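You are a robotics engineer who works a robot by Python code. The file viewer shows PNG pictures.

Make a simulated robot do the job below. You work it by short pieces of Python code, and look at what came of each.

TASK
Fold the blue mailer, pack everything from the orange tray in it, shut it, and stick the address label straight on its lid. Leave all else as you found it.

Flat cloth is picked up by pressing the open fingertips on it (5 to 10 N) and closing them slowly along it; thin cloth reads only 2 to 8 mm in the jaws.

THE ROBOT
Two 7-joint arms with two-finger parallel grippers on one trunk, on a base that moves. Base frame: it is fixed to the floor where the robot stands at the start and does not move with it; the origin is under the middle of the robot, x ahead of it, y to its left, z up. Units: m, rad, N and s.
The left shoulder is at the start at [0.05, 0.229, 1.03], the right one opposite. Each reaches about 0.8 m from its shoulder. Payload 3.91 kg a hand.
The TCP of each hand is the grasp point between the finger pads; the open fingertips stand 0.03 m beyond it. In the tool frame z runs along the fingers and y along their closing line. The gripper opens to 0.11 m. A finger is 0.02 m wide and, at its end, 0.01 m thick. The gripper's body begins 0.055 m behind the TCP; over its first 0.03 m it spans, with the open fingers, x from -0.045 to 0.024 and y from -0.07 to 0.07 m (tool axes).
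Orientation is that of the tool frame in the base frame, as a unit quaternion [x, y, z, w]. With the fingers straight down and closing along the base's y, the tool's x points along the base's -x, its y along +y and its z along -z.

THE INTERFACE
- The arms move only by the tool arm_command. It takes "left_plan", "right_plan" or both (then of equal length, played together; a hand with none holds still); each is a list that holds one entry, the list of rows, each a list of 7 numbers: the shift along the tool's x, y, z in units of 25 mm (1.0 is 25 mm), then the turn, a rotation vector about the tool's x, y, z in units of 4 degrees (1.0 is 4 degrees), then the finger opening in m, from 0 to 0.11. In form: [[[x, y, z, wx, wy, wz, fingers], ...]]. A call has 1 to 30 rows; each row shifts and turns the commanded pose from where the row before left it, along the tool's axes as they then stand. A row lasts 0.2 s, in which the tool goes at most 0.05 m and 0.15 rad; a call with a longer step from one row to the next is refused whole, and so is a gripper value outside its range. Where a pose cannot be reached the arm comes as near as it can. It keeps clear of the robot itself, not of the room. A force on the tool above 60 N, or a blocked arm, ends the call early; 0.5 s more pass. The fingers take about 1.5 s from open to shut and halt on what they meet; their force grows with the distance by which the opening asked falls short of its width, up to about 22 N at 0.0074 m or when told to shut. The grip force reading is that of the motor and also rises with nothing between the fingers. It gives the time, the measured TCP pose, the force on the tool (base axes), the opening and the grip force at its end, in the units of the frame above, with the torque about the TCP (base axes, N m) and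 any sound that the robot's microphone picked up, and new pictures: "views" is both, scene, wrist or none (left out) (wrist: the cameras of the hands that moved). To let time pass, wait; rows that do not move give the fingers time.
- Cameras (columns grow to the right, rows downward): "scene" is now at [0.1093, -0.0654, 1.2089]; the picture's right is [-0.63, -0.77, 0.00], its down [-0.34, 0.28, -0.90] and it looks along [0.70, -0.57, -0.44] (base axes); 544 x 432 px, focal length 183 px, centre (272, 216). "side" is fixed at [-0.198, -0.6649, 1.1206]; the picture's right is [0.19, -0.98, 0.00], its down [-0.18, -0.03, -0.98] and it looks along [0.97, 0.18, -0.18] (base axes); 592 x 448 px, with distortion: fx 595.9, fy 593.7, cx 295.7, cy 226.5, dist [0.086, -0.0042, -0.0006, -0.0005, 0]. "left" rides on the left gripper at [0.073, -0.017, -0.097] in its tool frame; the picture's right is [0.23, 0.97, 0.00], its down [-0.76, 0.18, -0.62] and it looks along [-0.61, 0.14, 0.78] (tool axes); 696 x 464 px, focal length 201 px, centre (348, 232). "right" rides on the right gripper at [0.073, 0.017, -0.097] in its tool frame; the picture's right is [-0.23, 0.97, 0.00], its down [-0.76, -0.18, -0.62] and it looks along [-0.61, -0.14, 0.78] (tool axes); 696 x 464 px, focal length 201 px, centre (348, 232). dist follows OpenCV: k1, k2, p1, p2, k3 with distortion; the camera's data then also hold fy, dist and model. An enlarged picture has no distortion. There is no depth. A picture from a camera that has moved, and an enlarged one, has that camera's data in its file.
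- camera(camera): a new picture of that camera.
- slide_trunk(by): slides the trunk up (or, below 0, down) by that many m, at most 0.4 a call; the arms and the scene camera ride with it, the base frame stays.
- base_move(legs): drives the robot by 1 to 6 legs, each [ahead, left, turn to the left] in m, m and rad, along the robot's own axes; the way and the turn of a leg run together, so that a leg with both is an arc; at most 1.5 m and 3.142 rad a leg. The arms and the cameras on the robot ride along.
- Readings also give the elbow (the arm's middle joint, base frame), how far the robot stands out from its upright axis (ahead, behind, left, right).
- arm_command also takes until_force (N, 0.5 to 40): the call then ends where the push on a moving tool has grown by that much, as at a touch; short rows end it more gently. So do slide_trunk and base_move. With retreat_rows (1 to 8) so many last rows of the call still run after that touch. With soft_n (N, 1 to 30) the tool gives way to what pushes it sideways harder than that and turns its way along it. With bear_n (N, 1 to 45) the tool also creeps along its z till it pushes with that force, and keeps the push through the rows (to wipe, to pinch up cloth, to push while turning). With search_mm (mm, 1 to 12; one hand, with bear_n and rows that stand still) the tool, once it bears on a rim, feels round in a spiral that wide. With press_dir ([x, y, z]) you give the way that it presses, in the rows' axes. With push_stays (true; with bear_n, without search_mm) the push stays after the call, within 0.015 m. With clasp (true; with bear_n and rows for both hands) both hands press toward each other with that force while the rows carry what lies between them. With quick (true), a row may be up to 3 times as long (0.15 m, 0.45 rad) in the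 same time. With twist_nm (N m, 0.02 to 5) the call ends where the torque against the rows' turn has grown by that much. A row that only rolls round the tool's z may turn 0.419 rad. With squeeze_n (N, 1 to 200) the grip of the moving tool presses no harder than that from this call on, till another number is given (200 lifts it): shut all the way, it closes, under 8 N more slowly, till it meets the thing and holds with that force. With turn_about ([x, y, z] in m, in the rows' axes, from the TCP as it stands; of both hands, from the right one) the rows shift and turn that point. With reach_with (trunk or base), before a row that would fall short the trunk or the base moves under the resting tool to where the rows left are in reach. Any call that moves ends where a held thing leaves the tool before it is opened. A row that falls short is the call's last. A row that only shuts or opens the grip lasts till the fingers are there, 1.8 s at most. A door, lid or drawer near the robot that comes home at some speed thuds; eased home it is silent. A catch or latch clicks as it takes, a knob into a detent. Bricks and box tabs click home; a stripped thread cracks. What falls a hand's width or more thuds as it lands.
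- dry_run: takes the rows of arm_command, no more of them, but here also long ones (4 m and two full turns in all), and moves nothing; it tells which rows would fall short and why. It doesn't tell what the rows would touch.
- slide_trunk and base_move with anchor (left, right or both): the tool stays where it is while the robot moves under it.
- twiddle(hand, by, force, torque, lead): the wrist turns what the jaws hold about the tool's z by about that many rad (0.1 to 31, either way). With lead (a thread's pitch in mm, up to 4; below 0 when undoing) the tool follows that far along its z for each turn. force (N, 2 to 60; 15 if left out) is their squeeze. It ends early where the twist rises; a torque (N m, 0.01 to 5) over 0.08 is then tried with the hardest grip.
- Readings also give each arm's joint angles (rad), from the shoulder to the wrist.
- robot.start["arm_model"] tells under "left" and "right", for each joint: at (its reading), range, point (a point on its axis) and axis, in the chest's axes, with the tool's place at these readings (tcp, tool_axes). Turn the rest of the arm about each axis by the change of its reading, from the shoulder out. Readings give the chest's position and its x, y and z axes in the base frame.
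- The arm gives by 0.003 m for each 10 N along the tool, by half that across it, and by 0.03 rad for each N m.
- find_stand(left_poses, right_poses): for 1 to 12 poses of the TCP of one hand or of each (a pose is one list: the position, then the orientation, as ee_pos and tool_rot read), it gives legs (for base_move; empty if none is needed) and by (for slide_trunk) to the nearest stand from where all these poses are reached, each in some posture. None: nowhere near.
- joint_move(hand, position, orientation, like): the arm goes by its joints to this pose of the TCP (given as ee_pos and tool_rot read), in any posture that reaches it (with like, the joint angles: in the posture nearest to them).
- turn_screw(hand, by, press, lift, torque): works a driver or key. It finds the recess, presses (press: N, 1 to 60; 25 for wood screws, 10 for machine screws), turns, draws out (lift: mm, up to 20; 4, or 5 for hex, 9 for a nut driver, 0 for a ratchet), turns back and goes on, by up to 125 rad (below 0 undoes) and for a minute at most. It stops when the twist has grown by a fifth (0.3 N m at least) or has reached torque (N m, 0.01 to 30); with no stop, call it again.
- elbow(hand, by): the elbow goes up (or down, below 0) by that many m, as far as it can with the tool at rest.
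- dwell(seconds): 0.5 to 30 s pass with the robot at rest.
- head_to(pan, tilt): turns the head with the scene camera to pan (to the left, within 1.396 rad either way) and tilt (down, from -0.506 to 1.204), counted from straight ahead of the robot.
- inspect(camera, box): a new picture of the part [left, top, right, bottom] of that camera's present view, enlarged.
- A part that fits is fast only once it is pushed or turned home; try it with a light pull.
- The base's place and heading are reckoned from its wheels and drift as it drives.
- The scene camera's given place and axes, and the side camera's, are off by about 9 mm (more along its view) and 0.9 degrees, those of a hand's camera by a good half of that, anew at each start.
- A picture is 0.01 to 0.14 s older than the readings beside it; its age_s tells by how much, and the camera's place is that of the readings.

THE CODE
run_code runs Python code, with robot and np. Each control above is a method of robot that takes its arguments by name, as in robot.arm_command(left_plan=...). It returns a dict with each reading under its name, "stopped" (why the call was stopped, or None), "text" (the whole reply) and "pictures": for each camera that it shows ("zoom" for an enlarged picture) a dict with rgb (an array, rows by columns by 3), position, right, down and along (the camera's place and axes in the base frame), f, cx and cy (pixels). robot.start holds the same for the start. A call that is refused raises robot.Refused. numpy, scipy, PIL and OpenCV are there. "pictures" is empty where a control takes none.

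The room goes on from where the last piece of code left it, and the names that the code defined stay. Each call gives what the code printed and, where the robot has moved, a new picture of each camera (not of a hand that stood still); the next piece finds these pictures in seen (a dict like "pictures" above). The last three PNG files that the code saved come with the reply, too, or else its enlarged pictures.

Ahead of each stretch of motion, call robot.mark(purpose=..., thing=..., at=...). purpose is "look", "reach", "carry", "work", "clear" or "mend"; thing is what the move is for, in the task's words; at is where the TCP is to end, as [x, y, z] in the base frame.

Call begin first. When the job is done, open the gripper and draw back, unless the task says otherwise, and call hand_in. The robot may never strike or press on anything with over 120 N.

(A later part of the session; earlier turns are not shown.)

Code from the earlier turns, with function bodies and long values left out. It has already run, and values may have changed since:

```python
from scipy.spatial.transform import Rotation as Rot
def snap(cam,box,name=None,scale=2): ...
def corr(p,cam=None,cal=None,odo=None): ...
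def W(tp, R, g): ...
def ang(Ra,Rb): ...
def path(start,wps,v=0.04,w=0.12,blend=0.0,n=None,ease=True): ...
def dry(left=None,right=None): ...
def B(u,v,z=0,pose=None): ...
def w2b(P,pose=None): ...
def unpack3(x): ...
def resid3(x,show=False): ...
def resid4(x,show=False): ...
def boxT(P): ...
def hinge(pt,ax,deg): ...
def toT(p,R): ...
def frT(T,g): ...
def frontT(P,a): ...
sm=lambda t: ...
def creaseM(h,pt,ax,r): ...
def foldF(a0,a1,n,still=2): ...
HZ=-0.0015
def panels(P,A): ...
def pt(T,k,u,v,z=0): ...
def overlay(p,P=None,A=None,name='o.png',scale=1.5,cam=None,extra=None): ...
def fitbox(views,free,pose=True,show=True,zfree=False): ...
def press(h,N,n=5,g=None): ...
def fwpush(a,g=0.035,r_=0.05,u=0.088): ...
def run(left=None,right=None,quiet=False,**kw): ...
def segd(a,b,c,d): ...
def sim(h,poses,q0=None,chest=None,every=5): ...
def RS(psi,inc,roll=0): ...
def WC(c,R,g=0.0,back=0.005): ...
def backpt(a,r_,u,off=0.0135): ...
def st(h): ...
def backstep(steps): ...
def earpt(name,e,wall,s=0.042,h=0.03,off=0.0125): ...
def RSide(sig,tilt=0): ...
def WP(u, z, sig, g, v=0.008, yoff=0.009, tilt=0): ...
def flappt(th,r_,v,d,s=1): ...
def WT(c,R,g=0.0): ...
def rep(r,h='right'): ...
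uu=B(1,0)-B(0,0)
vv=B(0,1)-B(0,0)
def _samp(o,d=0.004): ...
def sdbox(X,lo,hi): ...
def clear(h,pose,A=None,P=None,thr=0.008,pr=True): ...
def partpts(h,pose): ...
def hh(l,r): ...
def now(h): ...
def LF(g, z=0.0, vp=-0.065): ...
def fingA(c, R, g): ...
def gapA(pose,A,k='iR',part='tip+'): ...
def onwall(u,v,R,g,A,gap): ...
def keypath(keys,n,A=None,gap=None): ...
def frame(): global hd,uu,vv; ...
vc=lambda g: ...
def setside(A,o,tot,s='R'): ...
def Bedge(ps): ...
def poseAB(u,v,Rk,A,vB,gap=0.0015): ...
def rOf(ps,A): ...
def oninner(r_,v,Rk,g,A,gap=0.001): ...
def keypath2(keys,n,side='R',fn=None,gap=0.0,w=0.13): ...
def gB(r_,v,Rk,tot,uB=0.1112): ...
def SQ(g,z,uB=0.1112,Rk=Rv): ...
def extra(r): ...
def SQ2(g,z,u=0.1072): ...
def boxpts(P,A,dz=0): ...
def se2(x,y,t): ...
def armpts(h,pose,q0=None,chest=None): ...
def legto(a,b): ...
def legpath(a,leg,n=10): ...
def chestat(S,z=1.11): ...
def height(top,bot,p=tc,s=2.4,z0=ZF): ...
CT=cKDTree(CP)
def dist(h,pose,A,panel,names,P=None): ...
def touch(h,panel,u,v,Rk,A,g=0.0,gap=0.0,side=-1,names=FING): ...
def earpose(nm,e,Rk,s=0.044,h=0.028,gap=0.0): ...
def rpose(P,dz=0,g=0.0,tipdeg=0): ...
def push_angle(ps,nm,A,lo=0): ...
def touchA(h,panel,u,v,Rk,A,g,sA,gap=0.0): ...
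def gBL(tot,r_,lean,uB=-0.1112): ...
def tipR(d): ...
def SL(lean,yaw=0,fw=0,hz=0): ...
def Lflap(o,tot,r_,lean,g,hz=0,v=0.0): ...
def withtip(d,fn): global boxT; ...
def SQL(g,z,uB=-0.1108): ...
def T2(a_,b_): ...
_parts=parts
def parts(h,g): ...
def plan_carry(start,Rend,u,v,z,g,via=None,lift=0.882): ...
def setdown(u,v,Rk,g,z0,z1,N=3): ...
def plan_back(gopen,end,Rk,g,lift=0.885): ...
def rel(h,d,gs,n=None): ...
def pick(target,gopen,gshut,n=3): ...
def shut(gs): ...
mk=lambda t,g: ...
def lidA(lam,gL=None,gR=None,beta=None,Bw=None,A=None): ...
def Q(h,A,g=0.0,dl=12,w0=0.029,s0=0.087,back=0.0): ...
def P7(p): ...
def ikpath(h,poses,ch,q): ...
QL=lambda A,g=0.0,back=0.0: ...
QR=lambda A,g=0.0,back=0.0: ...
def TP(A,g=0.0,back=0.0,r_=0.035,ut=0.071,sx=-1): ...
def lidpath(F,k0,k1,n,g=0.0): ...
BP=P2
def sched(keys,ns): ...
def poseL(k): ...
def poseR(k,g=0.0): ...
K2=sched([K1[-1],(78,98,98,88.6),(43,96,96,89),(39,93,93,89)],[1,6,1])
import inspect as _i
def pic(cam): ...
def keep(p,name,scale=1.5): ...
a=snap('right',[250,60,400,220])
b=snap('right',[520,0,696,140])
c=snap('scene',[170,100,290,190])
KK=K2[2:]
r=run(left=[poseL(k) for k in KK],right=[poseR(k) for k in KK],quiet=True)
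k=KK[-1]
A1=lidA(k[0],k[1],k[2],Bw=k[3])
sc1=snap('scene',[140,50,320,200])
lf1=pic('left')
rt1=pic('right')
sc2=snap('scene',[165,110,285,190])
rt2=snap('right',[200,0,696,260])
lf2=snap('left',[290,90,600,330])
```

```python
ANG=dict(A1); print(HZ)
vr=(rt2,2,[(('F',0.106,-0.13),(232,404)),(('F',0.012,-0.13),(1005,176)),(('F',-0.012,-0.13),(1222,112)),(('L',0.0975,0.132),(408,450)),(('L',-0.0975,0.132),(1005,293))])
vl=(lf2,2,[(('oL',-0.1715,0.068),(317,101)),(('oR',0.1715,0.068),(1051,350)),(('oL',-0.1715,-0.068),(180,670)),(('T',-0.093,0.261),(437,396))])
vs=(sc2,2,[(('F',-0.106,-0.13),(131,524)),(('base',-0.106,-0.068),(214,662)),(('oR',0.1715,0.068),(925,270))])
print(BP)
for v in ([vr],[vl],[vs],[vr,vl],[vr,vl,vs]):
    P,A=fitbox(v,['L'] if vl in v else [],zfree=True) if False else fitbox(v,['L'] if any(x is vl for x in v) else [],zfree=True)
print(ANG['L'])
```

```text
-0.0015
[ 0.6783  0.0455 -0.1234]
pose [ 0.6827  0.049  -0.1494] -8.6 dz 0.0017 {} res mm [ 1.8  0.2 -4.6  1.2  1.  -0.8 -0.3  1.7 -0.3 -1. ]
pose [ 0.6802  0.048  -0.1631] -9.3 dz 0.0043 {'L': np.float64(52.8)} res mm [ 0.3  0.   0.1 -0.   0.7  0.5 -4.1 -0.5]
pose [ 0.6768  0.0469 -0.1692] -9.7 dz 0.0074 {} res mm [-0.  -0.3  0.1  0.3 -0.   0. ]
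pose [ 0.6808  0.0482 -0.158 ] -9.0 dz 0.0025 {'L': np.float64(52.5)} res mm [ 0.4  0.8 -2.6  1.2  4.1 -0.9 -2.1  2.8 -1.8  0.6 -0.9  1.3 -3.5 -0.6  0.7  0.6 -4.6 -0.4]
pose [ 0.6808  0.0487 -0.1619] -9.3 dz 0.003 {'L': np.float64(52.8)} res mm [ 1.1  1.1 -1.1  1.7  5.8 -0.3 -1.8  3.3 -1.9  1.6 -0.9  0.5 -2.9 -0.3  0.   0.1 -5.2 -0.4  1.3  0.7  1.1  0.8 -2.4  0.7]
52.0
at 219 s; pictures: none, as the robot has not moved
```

```python
BP0=BP.copy(); BP=np.array([0.6808,0.0485,-0.160]); frame()
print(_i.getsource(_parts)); print(_parts('right',0.003))
def tuckinfo(A):
    T=panels(BP,A); a=w2b(pt(T,'T',0,0.318,HZ)); return a
for r_,ut in ((0.035,0.071),(0.035,0.077),(0.038,0.077),(0.040,0.075),(0.042,0.075)):
    print('r',r_,'ut',ut)
    for lam,be in ((26,97),(26,101),(24,100),(22,100),(21,98),(22,103)):
        A=lidA(lam,91,91,be,Bw=88.5)
        print('  ',lam,be,tuckinfo(A),clear('right',TP(A,0.003,r_=r_,ut=ut),A,pr=False,thr=0.005))
```

```text
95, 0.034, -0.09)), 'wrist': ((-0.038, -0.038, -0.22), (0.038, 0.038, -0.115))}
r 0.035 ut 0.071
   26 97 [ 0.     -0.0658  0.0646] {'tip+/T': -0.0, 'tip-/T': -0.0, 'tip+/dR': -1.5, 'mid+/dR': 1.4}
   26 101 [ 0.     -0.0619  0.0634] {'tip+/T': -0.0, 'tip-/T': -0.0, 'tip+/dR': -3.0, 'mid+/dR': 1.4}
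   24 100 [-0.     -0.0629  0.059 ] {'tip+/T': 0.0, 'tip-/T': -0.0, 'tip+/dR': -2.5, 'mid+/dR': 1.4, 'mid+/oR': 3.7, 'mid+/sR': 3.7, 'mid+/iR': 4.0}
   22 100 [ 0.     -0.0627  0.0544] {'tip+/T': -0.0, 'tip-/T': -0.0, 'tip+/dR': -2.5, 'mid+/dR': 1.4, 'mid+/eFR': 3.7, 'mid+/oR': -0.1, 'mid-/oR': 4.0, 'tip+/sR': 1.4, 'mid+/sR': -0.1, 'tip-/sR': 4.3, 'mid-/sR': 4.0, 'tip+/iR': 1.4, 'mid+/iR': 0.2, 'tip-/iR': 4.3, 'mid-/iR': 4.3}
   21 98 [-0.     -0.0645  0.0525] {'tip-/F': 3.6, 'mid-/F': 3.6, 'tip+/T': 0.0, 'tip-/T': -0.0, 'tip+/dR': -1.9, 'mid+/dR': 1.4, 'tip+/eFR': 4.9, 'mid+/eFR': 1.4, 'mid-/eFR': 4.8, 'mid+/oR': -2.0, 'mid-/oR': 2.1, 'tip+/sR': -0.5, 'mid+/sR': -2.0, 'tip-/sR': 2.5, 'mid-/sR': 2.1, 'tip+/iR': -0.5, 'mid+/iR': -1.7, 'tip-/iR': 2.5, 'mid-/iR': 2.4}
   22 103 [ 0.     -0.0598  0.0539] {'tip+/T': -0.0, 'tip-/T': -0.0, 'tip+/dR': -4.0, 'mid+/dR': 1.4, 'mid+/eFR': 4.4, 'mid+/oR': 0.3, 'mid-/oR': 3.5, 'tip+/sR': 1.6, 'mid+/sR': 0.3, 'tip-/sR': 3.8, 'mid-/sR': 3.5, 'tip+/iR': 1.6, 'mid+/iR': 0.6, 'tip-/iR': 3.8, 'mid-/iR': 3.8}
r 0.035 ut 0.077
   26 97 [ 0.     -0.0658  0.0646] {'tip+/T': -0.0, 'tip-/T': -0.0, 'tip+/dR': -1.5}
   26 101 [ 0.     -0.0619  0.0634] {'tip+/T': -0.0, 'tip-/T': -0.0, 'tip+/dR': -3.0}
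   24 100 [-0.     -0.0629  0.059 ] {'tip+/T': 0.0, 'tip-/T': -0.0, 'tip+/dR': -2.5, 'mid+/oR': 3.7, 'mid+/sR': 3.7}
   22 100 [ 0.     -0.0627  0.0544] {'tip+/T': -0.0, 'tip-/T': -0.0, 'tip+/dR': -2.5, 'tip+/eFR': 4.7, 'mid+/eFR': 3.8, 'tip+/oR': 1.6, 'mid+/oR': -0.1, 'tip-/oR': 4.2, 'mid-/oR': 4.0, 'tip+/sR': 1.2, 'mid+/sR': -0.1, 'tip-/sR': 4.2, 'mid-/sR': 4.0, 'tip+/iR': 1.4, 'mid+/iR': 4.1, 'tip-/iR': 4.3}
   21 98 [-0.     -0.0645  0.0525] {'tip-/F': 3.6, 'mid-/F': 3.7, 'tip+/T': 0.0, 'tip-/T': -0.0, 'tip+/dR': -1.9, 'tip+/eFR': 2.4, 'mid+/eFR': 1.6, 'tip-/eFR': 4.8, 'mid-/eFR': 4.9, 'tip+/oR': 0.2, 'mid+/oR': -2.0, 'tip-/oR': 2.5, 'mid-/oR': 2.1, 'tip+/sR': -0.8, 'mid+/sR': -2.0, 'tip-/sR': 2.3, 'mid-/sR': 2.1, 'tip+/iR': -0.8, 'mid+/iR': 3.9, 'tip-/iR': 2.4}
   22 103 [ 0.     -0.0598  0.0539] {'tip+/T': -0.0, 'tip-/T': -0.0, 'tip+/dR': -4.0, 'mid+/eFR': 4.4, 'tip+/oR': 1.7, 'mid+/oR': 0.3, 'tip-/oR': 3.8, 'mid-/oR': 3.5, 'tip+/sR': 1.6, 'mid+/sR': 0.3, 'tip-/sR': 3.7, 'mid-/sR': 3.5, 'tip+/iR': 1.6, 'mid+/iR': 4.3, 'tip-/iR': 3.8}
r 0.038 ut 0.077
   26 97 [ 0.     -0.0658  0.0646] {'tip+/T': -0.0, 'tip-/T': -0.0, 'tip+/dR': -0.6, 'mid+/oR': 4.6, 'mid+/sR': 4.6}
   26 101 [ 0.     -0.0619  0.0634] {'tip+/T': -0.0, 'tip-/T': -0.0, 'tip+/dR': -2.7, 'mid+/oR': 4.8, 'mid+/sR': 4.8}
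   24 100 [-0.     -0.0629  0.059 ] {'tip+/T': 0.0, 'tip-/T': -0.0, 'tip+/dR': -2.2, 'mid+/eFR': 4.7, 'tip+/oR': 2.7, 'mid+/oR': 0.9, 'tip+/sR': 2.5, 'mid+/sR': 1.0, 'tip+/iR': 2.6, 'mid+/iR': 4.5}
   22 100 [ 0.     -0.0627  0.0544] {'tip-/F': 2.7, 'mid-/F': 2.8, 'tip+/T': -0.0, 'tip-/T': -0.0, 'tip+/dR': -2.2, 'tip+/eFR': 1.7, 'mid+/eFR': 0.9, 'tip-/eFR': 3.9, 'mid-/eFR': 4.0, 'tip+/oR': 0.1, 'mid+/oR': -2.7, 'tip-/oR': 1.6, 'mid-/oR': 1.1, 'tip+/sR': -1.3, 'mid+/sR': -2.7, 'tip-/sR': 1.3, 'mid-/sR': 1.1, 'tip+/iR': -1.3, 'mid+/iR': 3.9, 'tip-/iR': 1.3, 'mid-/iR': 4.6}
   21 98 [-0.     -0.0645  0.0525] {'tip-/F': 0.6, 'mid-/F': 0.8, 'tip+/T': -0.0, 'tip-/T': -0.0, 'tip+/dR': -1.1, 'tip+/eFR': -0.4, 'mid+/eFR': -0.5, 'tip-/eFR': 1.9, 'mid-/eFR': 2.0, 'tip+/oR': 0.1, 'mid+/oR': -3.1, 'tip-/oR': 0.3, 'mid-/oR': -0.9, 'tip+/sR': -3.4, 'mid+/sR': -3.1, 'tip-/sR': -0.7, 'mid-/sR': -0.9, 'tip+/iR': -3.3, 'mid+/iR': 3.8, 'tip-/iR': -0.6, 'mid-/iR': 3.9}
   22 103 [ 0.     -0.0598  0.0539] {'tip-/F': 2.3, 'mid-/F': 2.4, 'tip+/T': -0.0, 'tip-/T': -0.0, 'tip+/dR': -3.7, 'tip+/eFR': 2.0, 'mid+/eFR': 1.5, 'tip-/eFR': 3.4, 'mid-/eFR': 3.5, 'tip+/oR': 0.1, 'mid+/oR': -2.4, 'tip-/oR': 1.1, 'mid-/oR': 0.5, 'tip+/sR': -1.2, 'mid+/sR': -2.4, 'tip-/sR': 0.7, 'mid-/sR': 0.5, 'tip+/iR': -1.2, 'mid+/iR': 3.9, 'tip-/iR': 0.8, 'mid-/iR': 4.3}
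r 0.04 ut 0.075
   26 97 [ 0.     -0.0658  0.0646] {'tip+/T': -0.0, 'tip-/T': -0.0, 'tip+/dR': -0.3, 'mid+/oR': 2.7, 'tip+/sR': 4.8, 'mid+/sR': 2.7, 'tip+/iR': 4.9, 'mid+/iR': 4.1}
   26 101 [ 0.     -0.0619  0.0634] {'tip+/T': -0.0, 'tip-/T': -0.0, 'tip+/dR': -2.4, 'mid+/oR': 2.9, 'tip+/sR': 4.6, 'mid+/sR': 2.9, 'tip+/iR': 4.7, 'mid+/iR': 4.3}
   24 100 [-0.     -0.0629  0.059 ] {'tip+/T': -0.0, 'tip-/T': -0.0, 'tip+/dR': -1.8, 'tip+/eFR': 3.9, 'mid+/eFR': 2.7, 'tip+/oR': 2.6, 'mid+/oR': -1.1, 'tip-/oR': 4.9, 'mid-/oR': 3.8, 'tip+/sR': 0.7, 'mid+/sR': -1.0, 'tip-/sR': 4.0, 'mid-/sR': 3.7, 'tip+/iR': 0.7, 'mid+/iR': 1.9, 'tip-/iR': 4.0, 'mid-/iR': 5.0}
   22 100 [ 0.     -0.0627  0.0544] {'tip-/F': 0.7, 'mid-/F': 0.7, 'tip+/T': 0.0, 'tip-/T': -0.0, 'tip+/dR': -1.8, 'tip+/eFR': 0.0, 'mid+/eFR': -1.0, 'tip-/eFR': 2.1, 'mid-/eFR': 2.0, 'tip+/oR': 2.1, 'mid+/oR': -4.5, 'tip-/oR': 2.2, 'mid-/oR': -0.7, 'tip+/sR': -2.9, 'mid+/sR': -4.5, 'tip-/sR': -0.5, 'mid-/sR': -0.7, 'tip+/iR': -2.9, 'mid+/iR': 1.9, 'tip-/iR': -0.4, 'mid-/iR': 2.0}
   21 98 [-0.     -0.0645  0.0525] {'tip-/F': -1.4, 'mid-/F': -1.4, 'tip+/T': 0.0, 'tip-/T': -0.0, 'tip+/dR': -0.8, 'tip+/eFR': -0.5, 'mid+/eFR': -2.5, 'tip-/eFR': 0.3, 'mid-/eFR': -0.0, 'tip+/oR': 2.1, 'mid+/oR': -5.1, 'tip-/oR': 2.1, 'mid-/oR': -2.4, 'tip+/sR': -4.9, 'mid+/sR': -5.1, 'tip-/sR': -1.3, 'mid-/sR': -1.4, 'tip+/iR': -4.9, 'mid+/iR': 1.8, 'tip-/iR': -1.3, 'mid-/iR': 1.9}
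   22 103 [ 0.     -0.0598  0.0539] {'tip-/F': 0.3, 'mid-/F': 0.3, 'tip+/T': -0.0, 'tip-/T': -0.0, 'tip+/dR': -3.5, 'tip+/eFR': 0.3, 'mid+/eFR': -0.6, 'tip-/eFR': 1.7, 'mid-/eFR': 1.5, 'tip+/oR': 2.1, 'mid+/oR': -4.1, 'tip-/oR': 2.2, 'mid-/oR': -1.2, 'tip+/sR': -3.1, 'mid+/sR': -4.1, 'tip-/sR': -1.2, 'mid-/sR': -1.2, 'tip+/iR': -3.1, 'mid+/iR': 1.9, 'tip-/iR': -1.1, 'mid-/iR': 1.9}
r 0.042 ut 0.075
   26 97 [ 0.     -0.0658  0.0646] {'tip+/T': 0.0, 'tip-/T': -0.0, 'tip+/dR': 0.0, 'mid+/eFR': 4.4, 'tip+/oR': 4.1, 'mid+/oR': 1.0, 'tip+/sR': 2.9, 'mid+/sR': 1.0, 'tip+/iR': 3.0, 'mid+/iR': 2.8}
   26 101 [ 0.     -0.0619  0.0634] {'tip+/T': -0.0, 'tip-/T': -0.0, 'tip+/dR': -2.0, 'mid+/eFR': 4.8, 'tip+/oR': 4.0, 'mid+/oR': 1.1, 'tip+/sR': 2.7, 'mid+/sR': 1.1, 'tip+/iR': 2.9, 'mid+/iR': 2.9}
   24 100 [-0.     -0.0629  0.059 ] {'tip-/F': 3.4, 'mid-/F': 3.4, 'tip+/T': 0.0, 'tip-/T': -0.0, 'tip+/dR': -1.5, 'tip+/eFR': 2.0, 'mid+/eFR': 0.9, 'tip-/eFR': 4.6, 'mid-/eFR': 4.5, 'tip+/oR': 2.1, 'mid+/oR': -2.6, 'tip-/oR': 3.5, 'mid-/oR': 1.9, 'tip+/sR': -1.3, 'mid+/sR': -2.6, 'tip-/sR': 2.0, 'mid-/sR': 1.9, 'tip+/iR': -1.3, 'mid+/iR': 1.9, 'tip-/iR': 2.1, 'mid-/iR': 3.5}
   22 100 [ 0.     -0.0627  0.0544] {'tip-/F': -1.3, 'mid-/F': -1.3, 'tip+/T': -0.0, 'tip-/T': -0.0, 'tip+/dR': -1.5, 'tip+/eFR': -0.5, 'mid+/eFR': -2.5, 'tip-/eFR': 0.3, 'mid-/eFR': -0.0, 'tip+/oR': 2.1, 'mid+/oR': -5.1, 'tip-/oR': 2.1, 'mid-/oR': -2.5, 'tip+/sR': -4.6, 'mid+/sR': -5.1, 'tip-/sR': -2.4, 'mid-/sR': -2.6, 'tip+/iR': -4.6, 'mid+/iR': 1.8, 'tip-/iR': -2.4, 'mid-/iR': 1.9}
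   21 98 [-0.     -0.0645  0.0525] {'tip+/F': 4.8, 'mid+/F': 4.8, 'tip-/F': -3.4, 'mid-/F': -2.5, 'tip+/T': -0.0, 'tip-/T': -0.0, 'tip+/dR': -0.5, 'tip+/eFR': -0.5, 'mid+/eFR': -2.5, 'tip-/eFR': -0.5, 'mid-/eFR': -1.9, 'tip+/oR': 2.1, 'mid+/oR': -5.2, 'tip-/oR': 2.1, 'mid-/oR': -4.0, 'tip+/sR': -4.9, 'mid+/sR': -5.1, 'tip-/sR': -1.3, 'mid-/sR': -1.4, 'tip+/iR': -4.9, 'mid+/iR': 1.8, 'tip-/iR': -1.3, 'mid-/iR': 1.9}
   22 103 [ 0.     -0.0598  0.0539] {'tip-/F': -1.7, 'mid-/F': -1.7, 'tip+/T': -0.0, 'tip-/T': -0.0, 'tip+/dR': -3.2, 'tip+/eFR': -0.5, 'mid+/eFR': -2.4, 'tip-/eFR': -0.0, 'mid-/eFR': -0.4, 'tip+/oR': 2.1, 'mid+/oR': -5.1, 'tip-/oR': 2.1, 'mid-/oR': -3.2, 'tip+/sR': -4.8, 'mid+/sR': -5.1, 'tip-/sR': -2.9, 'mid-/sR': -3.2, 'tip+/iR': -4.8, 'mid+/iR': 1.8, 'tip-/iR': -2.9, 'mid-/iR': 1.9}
at 219 s; pictures: none, as the robot has not moved
```

```python
ANG=lidA(38.6,92,92,-1,Bw=88.8)
p0,R0,_=now('right')
def sh(pose,d=(0,0,0),back=0,g=None,R=None):
    p,Rr,gg=pose; return (p+uu*d[0]+vv*d[1]+np.array([0,0,d[2]])-Rr[:,2]*back,Rr if R is None else R,gg if g is None else g)
def slerp(Ra,Rb,t): return Ra@Rot.from_rotvec(Rot.from_matrix(Ra.T@Rb).as_rotvec()*t).as_matrix()
A=dict(ANG); A['dR']=89
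RG=dict(r_=0.034,ut=0.074)
tp=TP(A,0.03,**RG); print('tp',tp[0],w2b(tp[0]),ang(R0,tp[1]))
s0=st('right')
w1=sh(s0,g=0.016); w2=sh(w1,(0.003,0,0),back=0.04)
t2=w2[0]+0.03*R0[:,2]
w3=W(t2+uu*0.04-vv*0.005+[0,0,0.012],slerp(R0,tp[1],0.25),0.022)
w4=W(tp[0]+0.03*tp[1][:,2]+uu*0.052+[0,0,-0.008],slerp(R0,tp[1],0.8),0.03)
w5=TP(A,0.03,back=0.035,**RG)
PR=[sh(s0,g=0.008),w1,w1]+path(w1,[w2,w3,w4,w5,tp],v=0.025,w=0.135,blend=0.008)
print(len(PR))
for i,q in enumerate(PR):
    c=clear('right',q,A,pr=False,thr=0.006); cd=min(CT.query(X)[0].min() for X in partpts('right',q).values())
    print(i,w2b(q[0]+0.03*q[1][:,2]),c,hh(now('left'),q)[0],round(cd,3))
sim('right',PR,every=3); dry(right=PR)
```

```text
tp [ 0.6065 -0.0449  0.9662] [ 0.104  -0.0585  0.1643] 1.9444091071875962
22
0 [ 0.1    -0.0169  0.09  ] {'tip+/dR': 0.6, 'mid+/dR': 3.1, 'tip-/dR': 3.0, 'mid-/dR': 5.7} 0.085 0.142
1 [ 0.1    -0.0169  0.09  ] {'tip+/dR': 4.6, 'mid+/dR': 5.8} 0.085 0.141
2 [ 0.1    -0.0169  0.09  ] {'tip+/dR': 4.6, 'mid+/dR': 5.8} 0.085 0.141
3 [ 0.1012 -0.0279  0.0949] {'tip+/dR': 3.7} 0.086 0.152
4 [ 0.1037 -0.0494  0.1046] {} 0.088 0.174
5 [ 0.1129 -0.054   0.1091] {} 0.102 0.175
6 [ 0.1236 -0.0551  0.1125] {} 0.119 0.172
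7 [ 0.1342 -0.0566  0.1157] {} 0.137 0.17
8 [ 0.143  -0.058   0.1192] {} 0.155 0.168
9 [ 0.1408 -0.057   0.1244] {} 0.157 0.169
10 [ 0.1381 -0.0563  0.1295] {} 0.155 0.17
11 [ 0.1355 -0.0559  0.1345] {} 0.153 0.172
12 [ 0.1331 -0.0559  0.1392] {} 0.152 0.174
13 [ 0.131  -0.0562  0.1438] {} 0.151 0.16
14 [ 0.129  -0.0567  0.1481] {} 0.152 0.145
15 [ 0.1274 -0.0575  0.1521] {} 0.152 0.131
16 [ 0.1258 -0.0583  0.1559] {} 0.153 0.119
17 [ 0.1204 -0.0584  0.159 ] {} 0.151 0.106
18 [ 0.1147 -0.0585  0.1617] {} 0.148 0.094
19 [ 0.1081 -0.0585  0.164 ] {} 0.144 0.086
20 [ 0.0861 -0.0585  0.1643] {} 0.123 0.091
21 [ 0.074  -0.0585  0.1643] {} 0.111 0.094
0 e0.000 [ 1.83 -0.13 -2.18  1.97  0.67 -1.67  2.46] el [ 0.52 -0.24  1.17] wr [ 0.45 -0.02  0.98]
3 e0.000 [ 1.82 -0.13 -2.15  2.    0.67 -1.72  2.45] el [ 0.52 -0.24  1.17] wr [ 0.44 -0.02  0.99]
6 e0.000 [ 1.87 -0.09 -2.26  2.23  0.46 -1.8   2.47] el [ 0.52 -0.25  1.18] wr [ 0.4  -0.07  0.98]
9 e0.000 [ 1.66  0.28 -2.32  2.37 -0.26 -1.73  1.99] el [ 0.52 -0.37  1.12] wr [ 0.4  -0.15  0.95]
12 e0.000 [ 1.59  0.59 -2.3   2.34 -0.72 -1.25  1.74] el [ 0.48 -0.46  1.1 ] wr [ 0.43 -0.2   0.94]
15 e0.000 [ 1.57  0.8  -2.21  2.22 -1.17 -0.74  1.85] el [ 0.44 -0.51  1.09] wr [ 0.48 -0.25  0.94]
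18 e0.000 [ 1.64  0.79 -2.17  2.03 -1.92 -0.54  2.46] el [ 0.44 -0.5   1.11] wr [ 0.55 -0.27  0.96]
21 e0.000 [ 1.67  0.64 -2.16  1.91 -2.04 -0.56  2.57] el [ 0.47 -0.47  1.12] wr [ 0.58 -0.23  0.97]
{}
every row is in reach
at 219 s; pictures: scene, side
```

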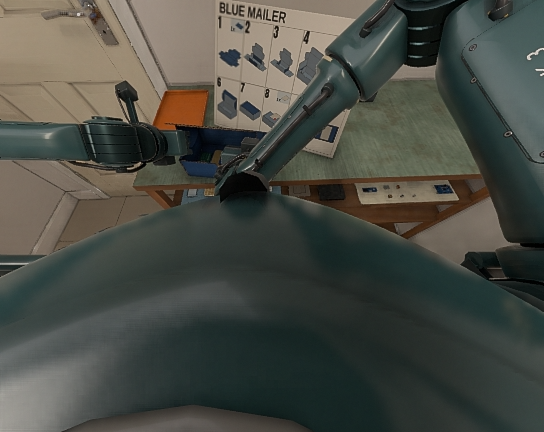

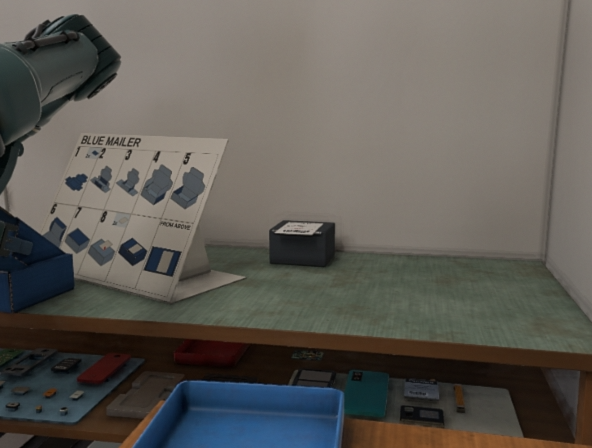

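```python
robot.mark(purpose='reach',thing='tuck flap of the blue mailer',at=[float(x) for x in PR[19][0]])
r=run(right=PR[:20],quiet=True)
rep(r,'left'); rep(r,'right')
ANG=A
sc1=snap('scene',[140,70,300,200]); overlay(sc1,name='a.png',scale=1.5); lf1=pic('left'); overlay(lf1,name='b.png'); rt1=pic('right'); overlay(rt1,name='c.png')
```

```text
None F uvz [-0.1 -0.8  0.4] tip [-0.0912 -0.0244  0.088 ] w 0.0025 22.1 el [0.4103, 0.433, 1.1278] q [1.765, 1.086, -2.084, 2.337, -2.655, 1.086, 1.597] {}
None F uvz [-0.  -0.5  0.1] tip [ 0.1065 -0.0599  0.1653] w 0.0298 0.1 el [0.469, -0.4603, 1.1707] q [1.874, 0.606, -2.459, 1.951, -1.892, -0.766, 2.496] {}
at 225 s; pictures: scene, right, side, a.png, b.png, c.png
```

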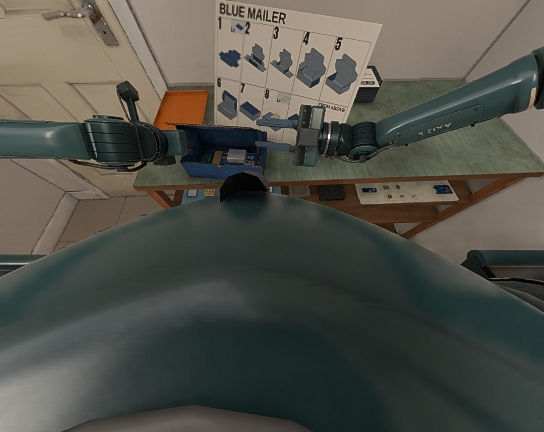

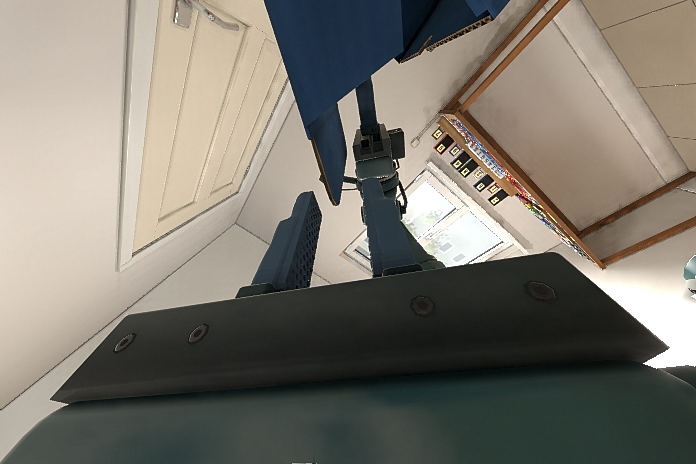

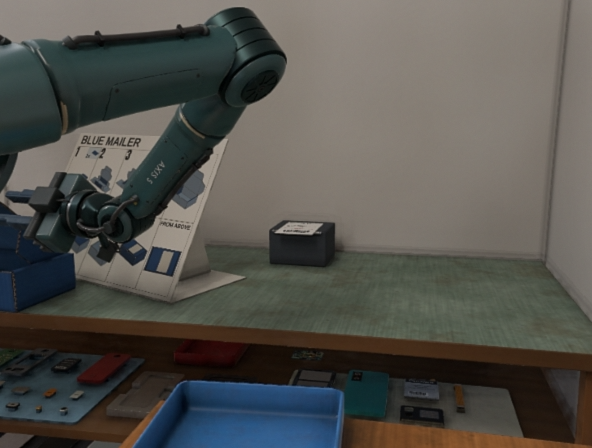

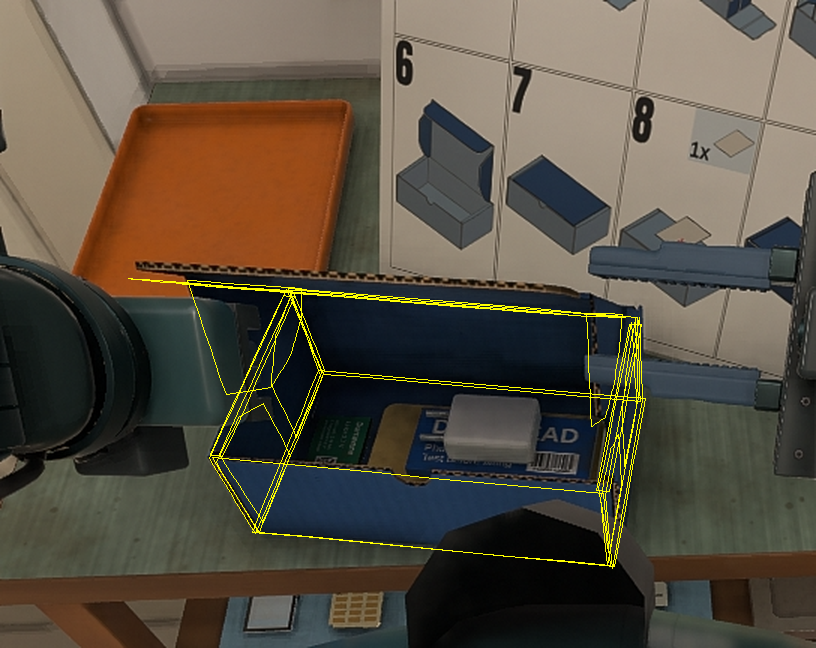

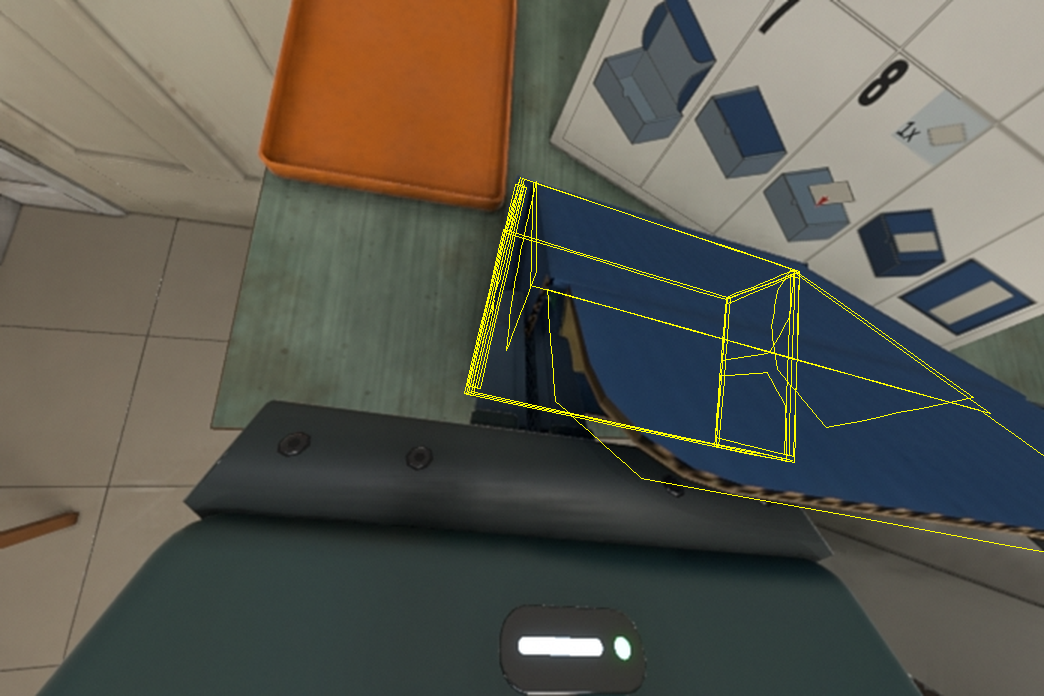

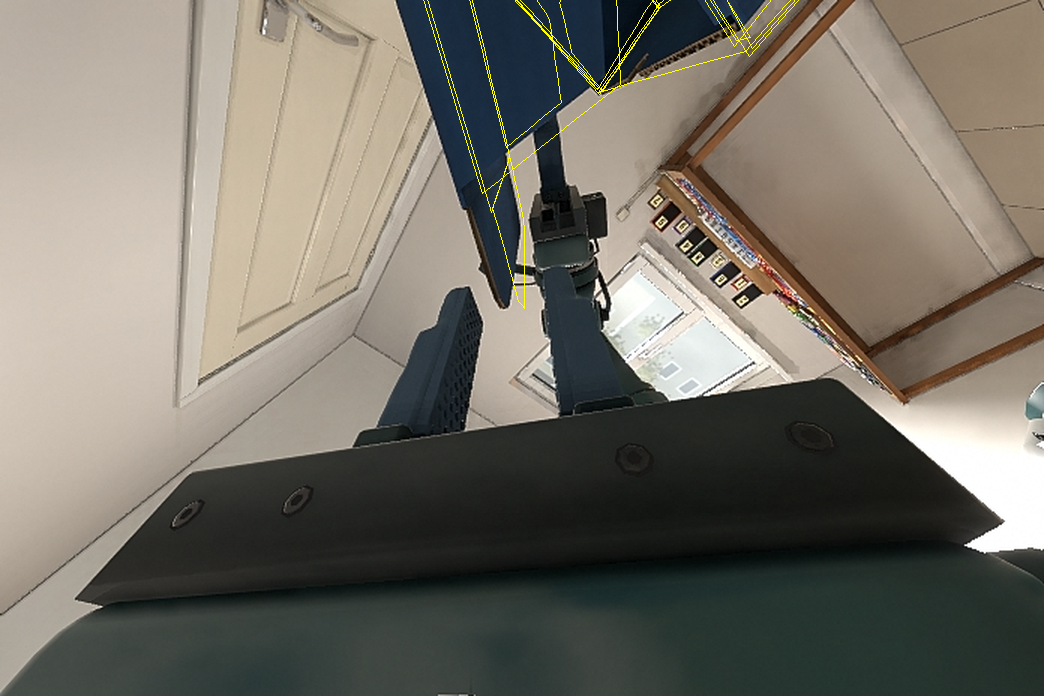

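```python
sc2=snap('scene',[165,110,285,190]); keep(sc2,'a.png',2)
rt2=snap('right',[240,0,520,220]); keep(rt2,'b.png',2)
lf2=snap('left',[290,90,600,330]); keep(lf2,'c.png',2)
```

```text
at 225 s; pictures: a.png, b.png, c.png
```

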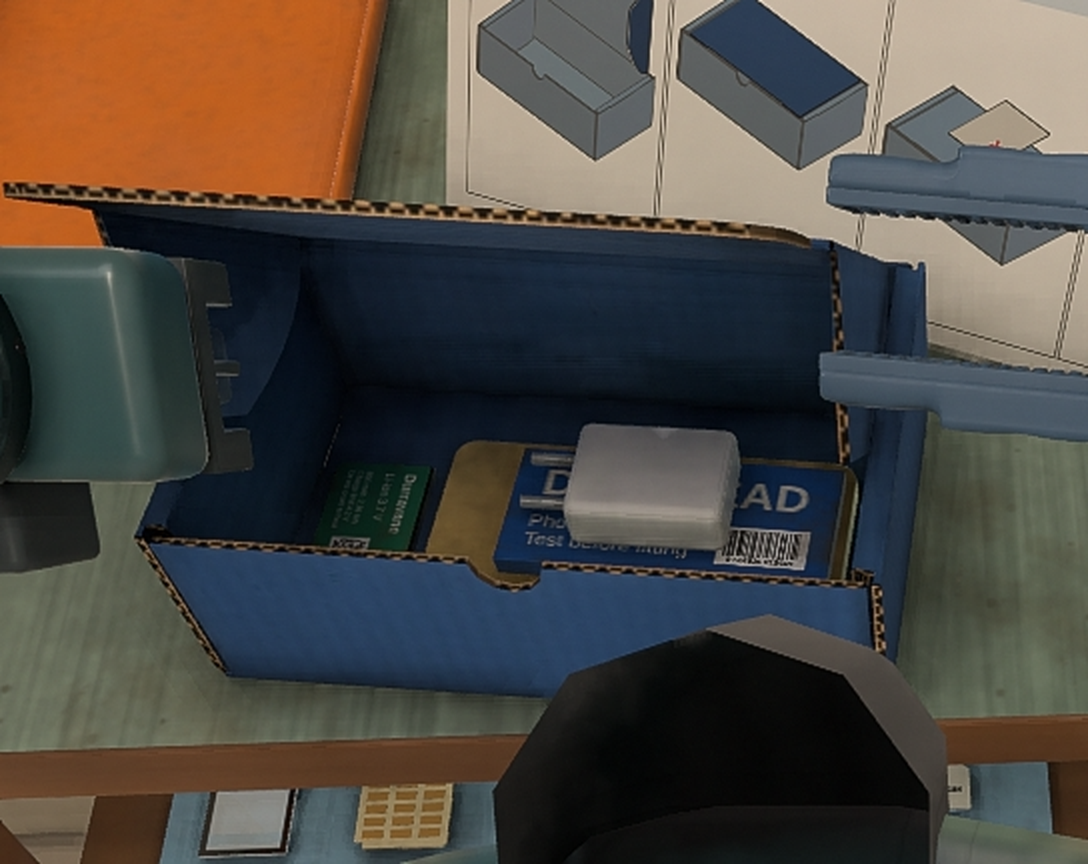

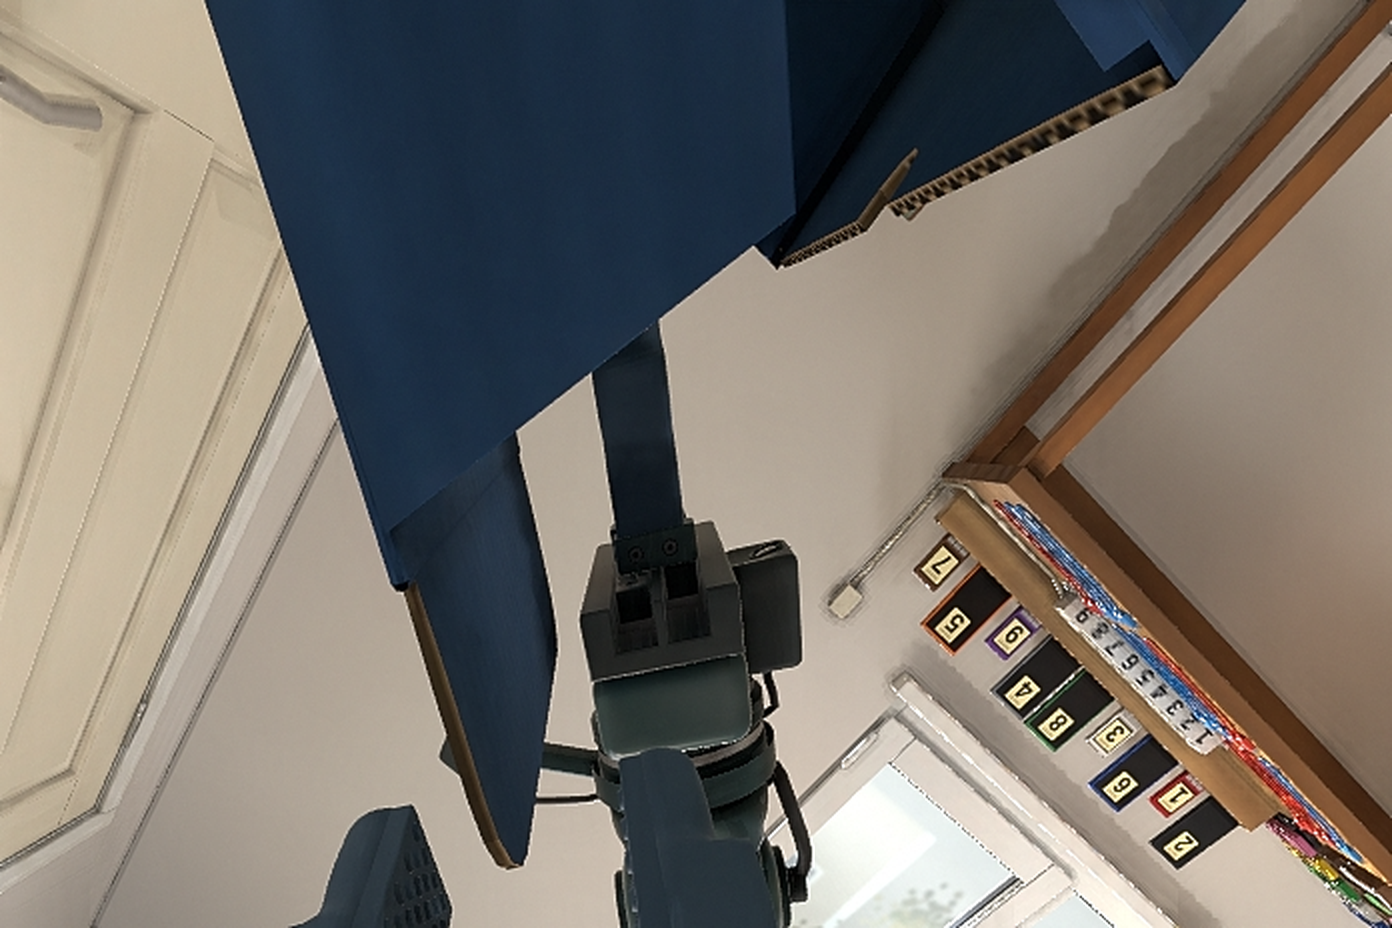

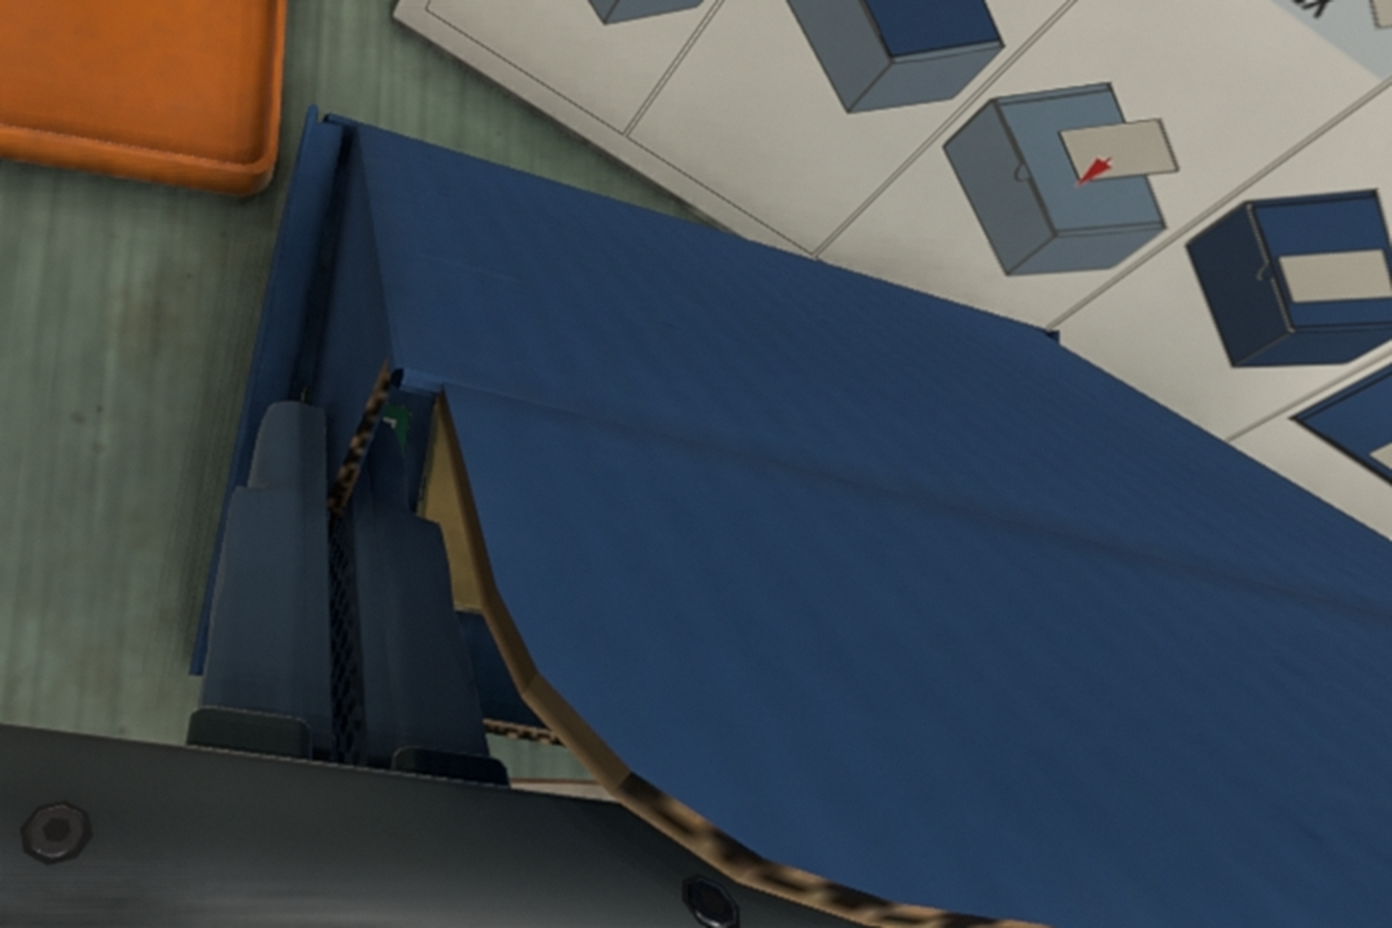

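```python
vr=(rt2,2,[(('L',0.0985,0.261,HZ),(400,588)),(('dR',0.1513,0.235,HZ),(796,214)),(('dR',0.0985,0.254,HZ),(392,532)),(('F',0.106,-0.13,HZ),(1170,76)),(('F',-0.106,-0.13,HZ),(780,266))])
vl=(lf2,2,[(('oL',-0.1715,0.068,-.002),(314,106)),(('oR',0.1715,0.068,-.002),(1057,332)),(('oL',-0.1715,-0.068,-.002),(192,673)),(('T',-0.093,0.261,HZ),(438,392)),(('dL',-0.1513,0.235,HZ),(335,512))])
vs=(sc2,2,[(('F',-0.106,-0.13,HZ),(146,540)),(('F',0.106,-0.13,HZ),(877,586)),(('base',-0.106,-0.068,HZ),(228,675)),(('oR',0.1715,0.068,-.002),(923,264)),(('L',0.0985,0.261,HZ),(830,243))])
for v,fr in (([vr],['L','dR']),([vl],['L','dL']),([vs],['L']),([vr,vl],['L','dR','dL','B']),([vr,vl,vs],['L','dR','dL','B'])):
    for zf in (False,True):
        P,A=fitbox(v,fr,zfree=zf); print('   lam',round(180-A['B']-A['L'],1))
```

```text
pose [ 0.6831  0.0483 -0.1288] -7.4 dz -0.0 {'L': np.float64(51.0), 'dR': np.float64(80.3)} res mm [ 0.9 -1.2 -1.1 -0.2 -0.6 -1.1  1.2  4.3  1.  -1. ]
   lam 40.2
pose [ 0.6833  0.046  -0.1279] -7.3 dz 0.0012 {'L': np.float64(51.6), 'dR': np.float64(83.4)} res mm [ 0.7 -0.3 -0.9 -0.8 -0.9 -0.3  0.9  4.7 -0.   0. ]
   lam 39.6
pose [ 0.6839  0.0436 -0.1292] -7.4 dz 0.1988 {'L': np.float64(52.3), 'dL': np.float64(98.7)} res mm [ 0.5  0.3 -3.9  0.2  2.4 -1.3 -0.4 -0.7 -0.1  8.8]
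   lam 38.9
pose [ 0.6825  0.0447 -0.13  ] -7.4 dz 0.003 {'L': np.float64(52.2), 'dL': np.float64(99.2)} res mm [-0.1 -0.9 -0.2  0.2  1.3  0.1 -0.4 -0.7 -0.1  9.5]
   lam 39.0
pose [ 0.6854  0.0482 -0.1253] -7.2 dz 0.0017 {'L': np.float64(51.5)} res mm [ 0.7 -0.  -4.2 -0.1  1.3  0.  -1.3  0.6  0.3  0. ]
   lam 39.7
pose [ 0.6822  0.047  -0.1257] -7.2 dz 0.0033 {'L': np.float64(51.8)} res mm [-0.4 -0.1 -3.2  0.   0.6  0.3 -0.  -0.2  1.3  0. ]
   lam 39.4
pose [ 0.684   0.0441 -0.1278] -7.3 dz -0.1693 {'L': np.float64(49.5), 'dR': np.float64(87.9), 'dL': np.float64(99.0), 'B': np.float64(90.5)} res mm [ 0.8 -0.  -0.1 -0.1 -0.6 -0.1  3.5  0.5  0.7 -2.8 -0.2  0.2 -4.6 -0.3  1.9 -1.2 -0.2 -1.2 -0.1  9.7]
   lam 40.0
pose [ 0.6836  0.044  -0.126 ] -7.2 dz 0.0015 {'L': np.float64(51.2), 'dR': np.float64(87.5), 'dL': np.float64(98.6), 'B': np.float64(89.5)} res mm [ 0.9  0.4 -0.5 -0.7 -0.7  0.3  1.6  3.5 -0.1 -0.1  0.1 -0.4 -2.2 -0.9  2.2 -0.6  0.  -0.6 -0.1  9.6]
   lam 39.3
pose [ 0.6845  0.0461 -0.1253] -7.2 dz 0.0 {'L': np.float64(48.5), 'dR': np.float64(77.9), 'dL': np.float64(101.0), 'B': np.float64(91.1)} res mm [ 0.6 -0.2 -0.4  0.2 -0.8 -0.2  1.4  0.6  0.3 -2.5 -2.7 -0.4 -7.1 -1.6  0.  -1.5 -1.9 -1.7 -0.1  9.8  2.9  0.7 -2.1  0.6  3.5  0.8  0.9  1.3  2.3  0.7]
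   lam 40.3
pose [ 0.6835  0.0456 -0.1265] -7.3 dz 0.0017 {'L': np.float64(51.2), 'dR': np.float64(81.2), 'dL': np.float64(100.2), 'B': np.float64(89.3)} res mm [ 0.6  0.3 -0.8 -0.3 -0.9  0.4  0.2  4.9 -0.4  0.6 -1.7 -0.8 -3.7 -1.   0.5 -0.6 -1.3 -1.6 -0.1  9.1  2.3  0.1 -1.7  0.3  3.1  0.3  1.6  0.5  2.9  0.8]
   lam 39.5
at 225 s; pictures: none, as the robot has not moved
```

```python
BP=np.array([0.6835,0.0448,-0.1265]); frame(); ANG=lidA(40.0,92,89,0,Bw=89.6)
def onplane(p,uv,P0,n):
    q=corr(p); d=q['along']+q['right']*(uv[0]-q['cx'])/q['f']+q['down']*(uv[1]-q['cy'])/q['f']
    return q['position']+d*((P0-q['position'])@n)/(d@n)
T=panels(BP,ANG); Ti=np.linalg.inv(T['T'])
for uv in ((410,590),(433,668),(455,745),(472,800),(500,858)):
    X=onplane(rt2,np.array(uv)/2,B(0.093,0,0),uu); print('R',(Ti@np.r_[X,1])[:3]-[0,0.261,HZ])
for uv in ((438,392),(488,585),(528,683),(622,786),(742,875),(945,925)):
    X=onplane(lf2,np.array(uv)/2,pt(T,'T',0,0.3,HZ),T['T'][:3,2]); print('L',(Ti@np.r_[X,1])[:3]-[0,0.261,HZ])
for uv in ((10,190),(300,203),(745,231),(810,243)):
    X=onplane(sc2,np.array(uv)/2,pt(T,'T',0,0.318,HZ),T['T'][:3,1]); print('S',(Ti@np.r_[X,1])[:3]-[0,0.261,HZ])
overlay(rt2,name='b.png',scale=2); overlay(lf2,name='c.png',scale=2)
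```

```text
R [ 0.093   0.0018 -0.0006]
R [ 0.093   0.0128 -0.0008]
R [ 0.093   0.0249 -0.0012]
R [ 0.093   0.0345 -0.0012]
R [0.093  0.0458 0.0004]
L [-0.0926  0.0029 -0.    ]
L [-0.0921  0.035  -0.    ]
L [-0.0907  0.045  -0.    ]
L [-0.0857  0.0527 -0.    ]
L [-0.0791  0.0578 -0.    ]
L [-0.0649  0.0592 -0.    ]
S [-0.0843  0.057  -0.    ]
S [-0.0171  0.057  -0.0007]
S [ 0.084   0.057  -0.0002]
S [0.0986 0.057  0.0015]
at 225 s; pictures: b.png, c.png
```

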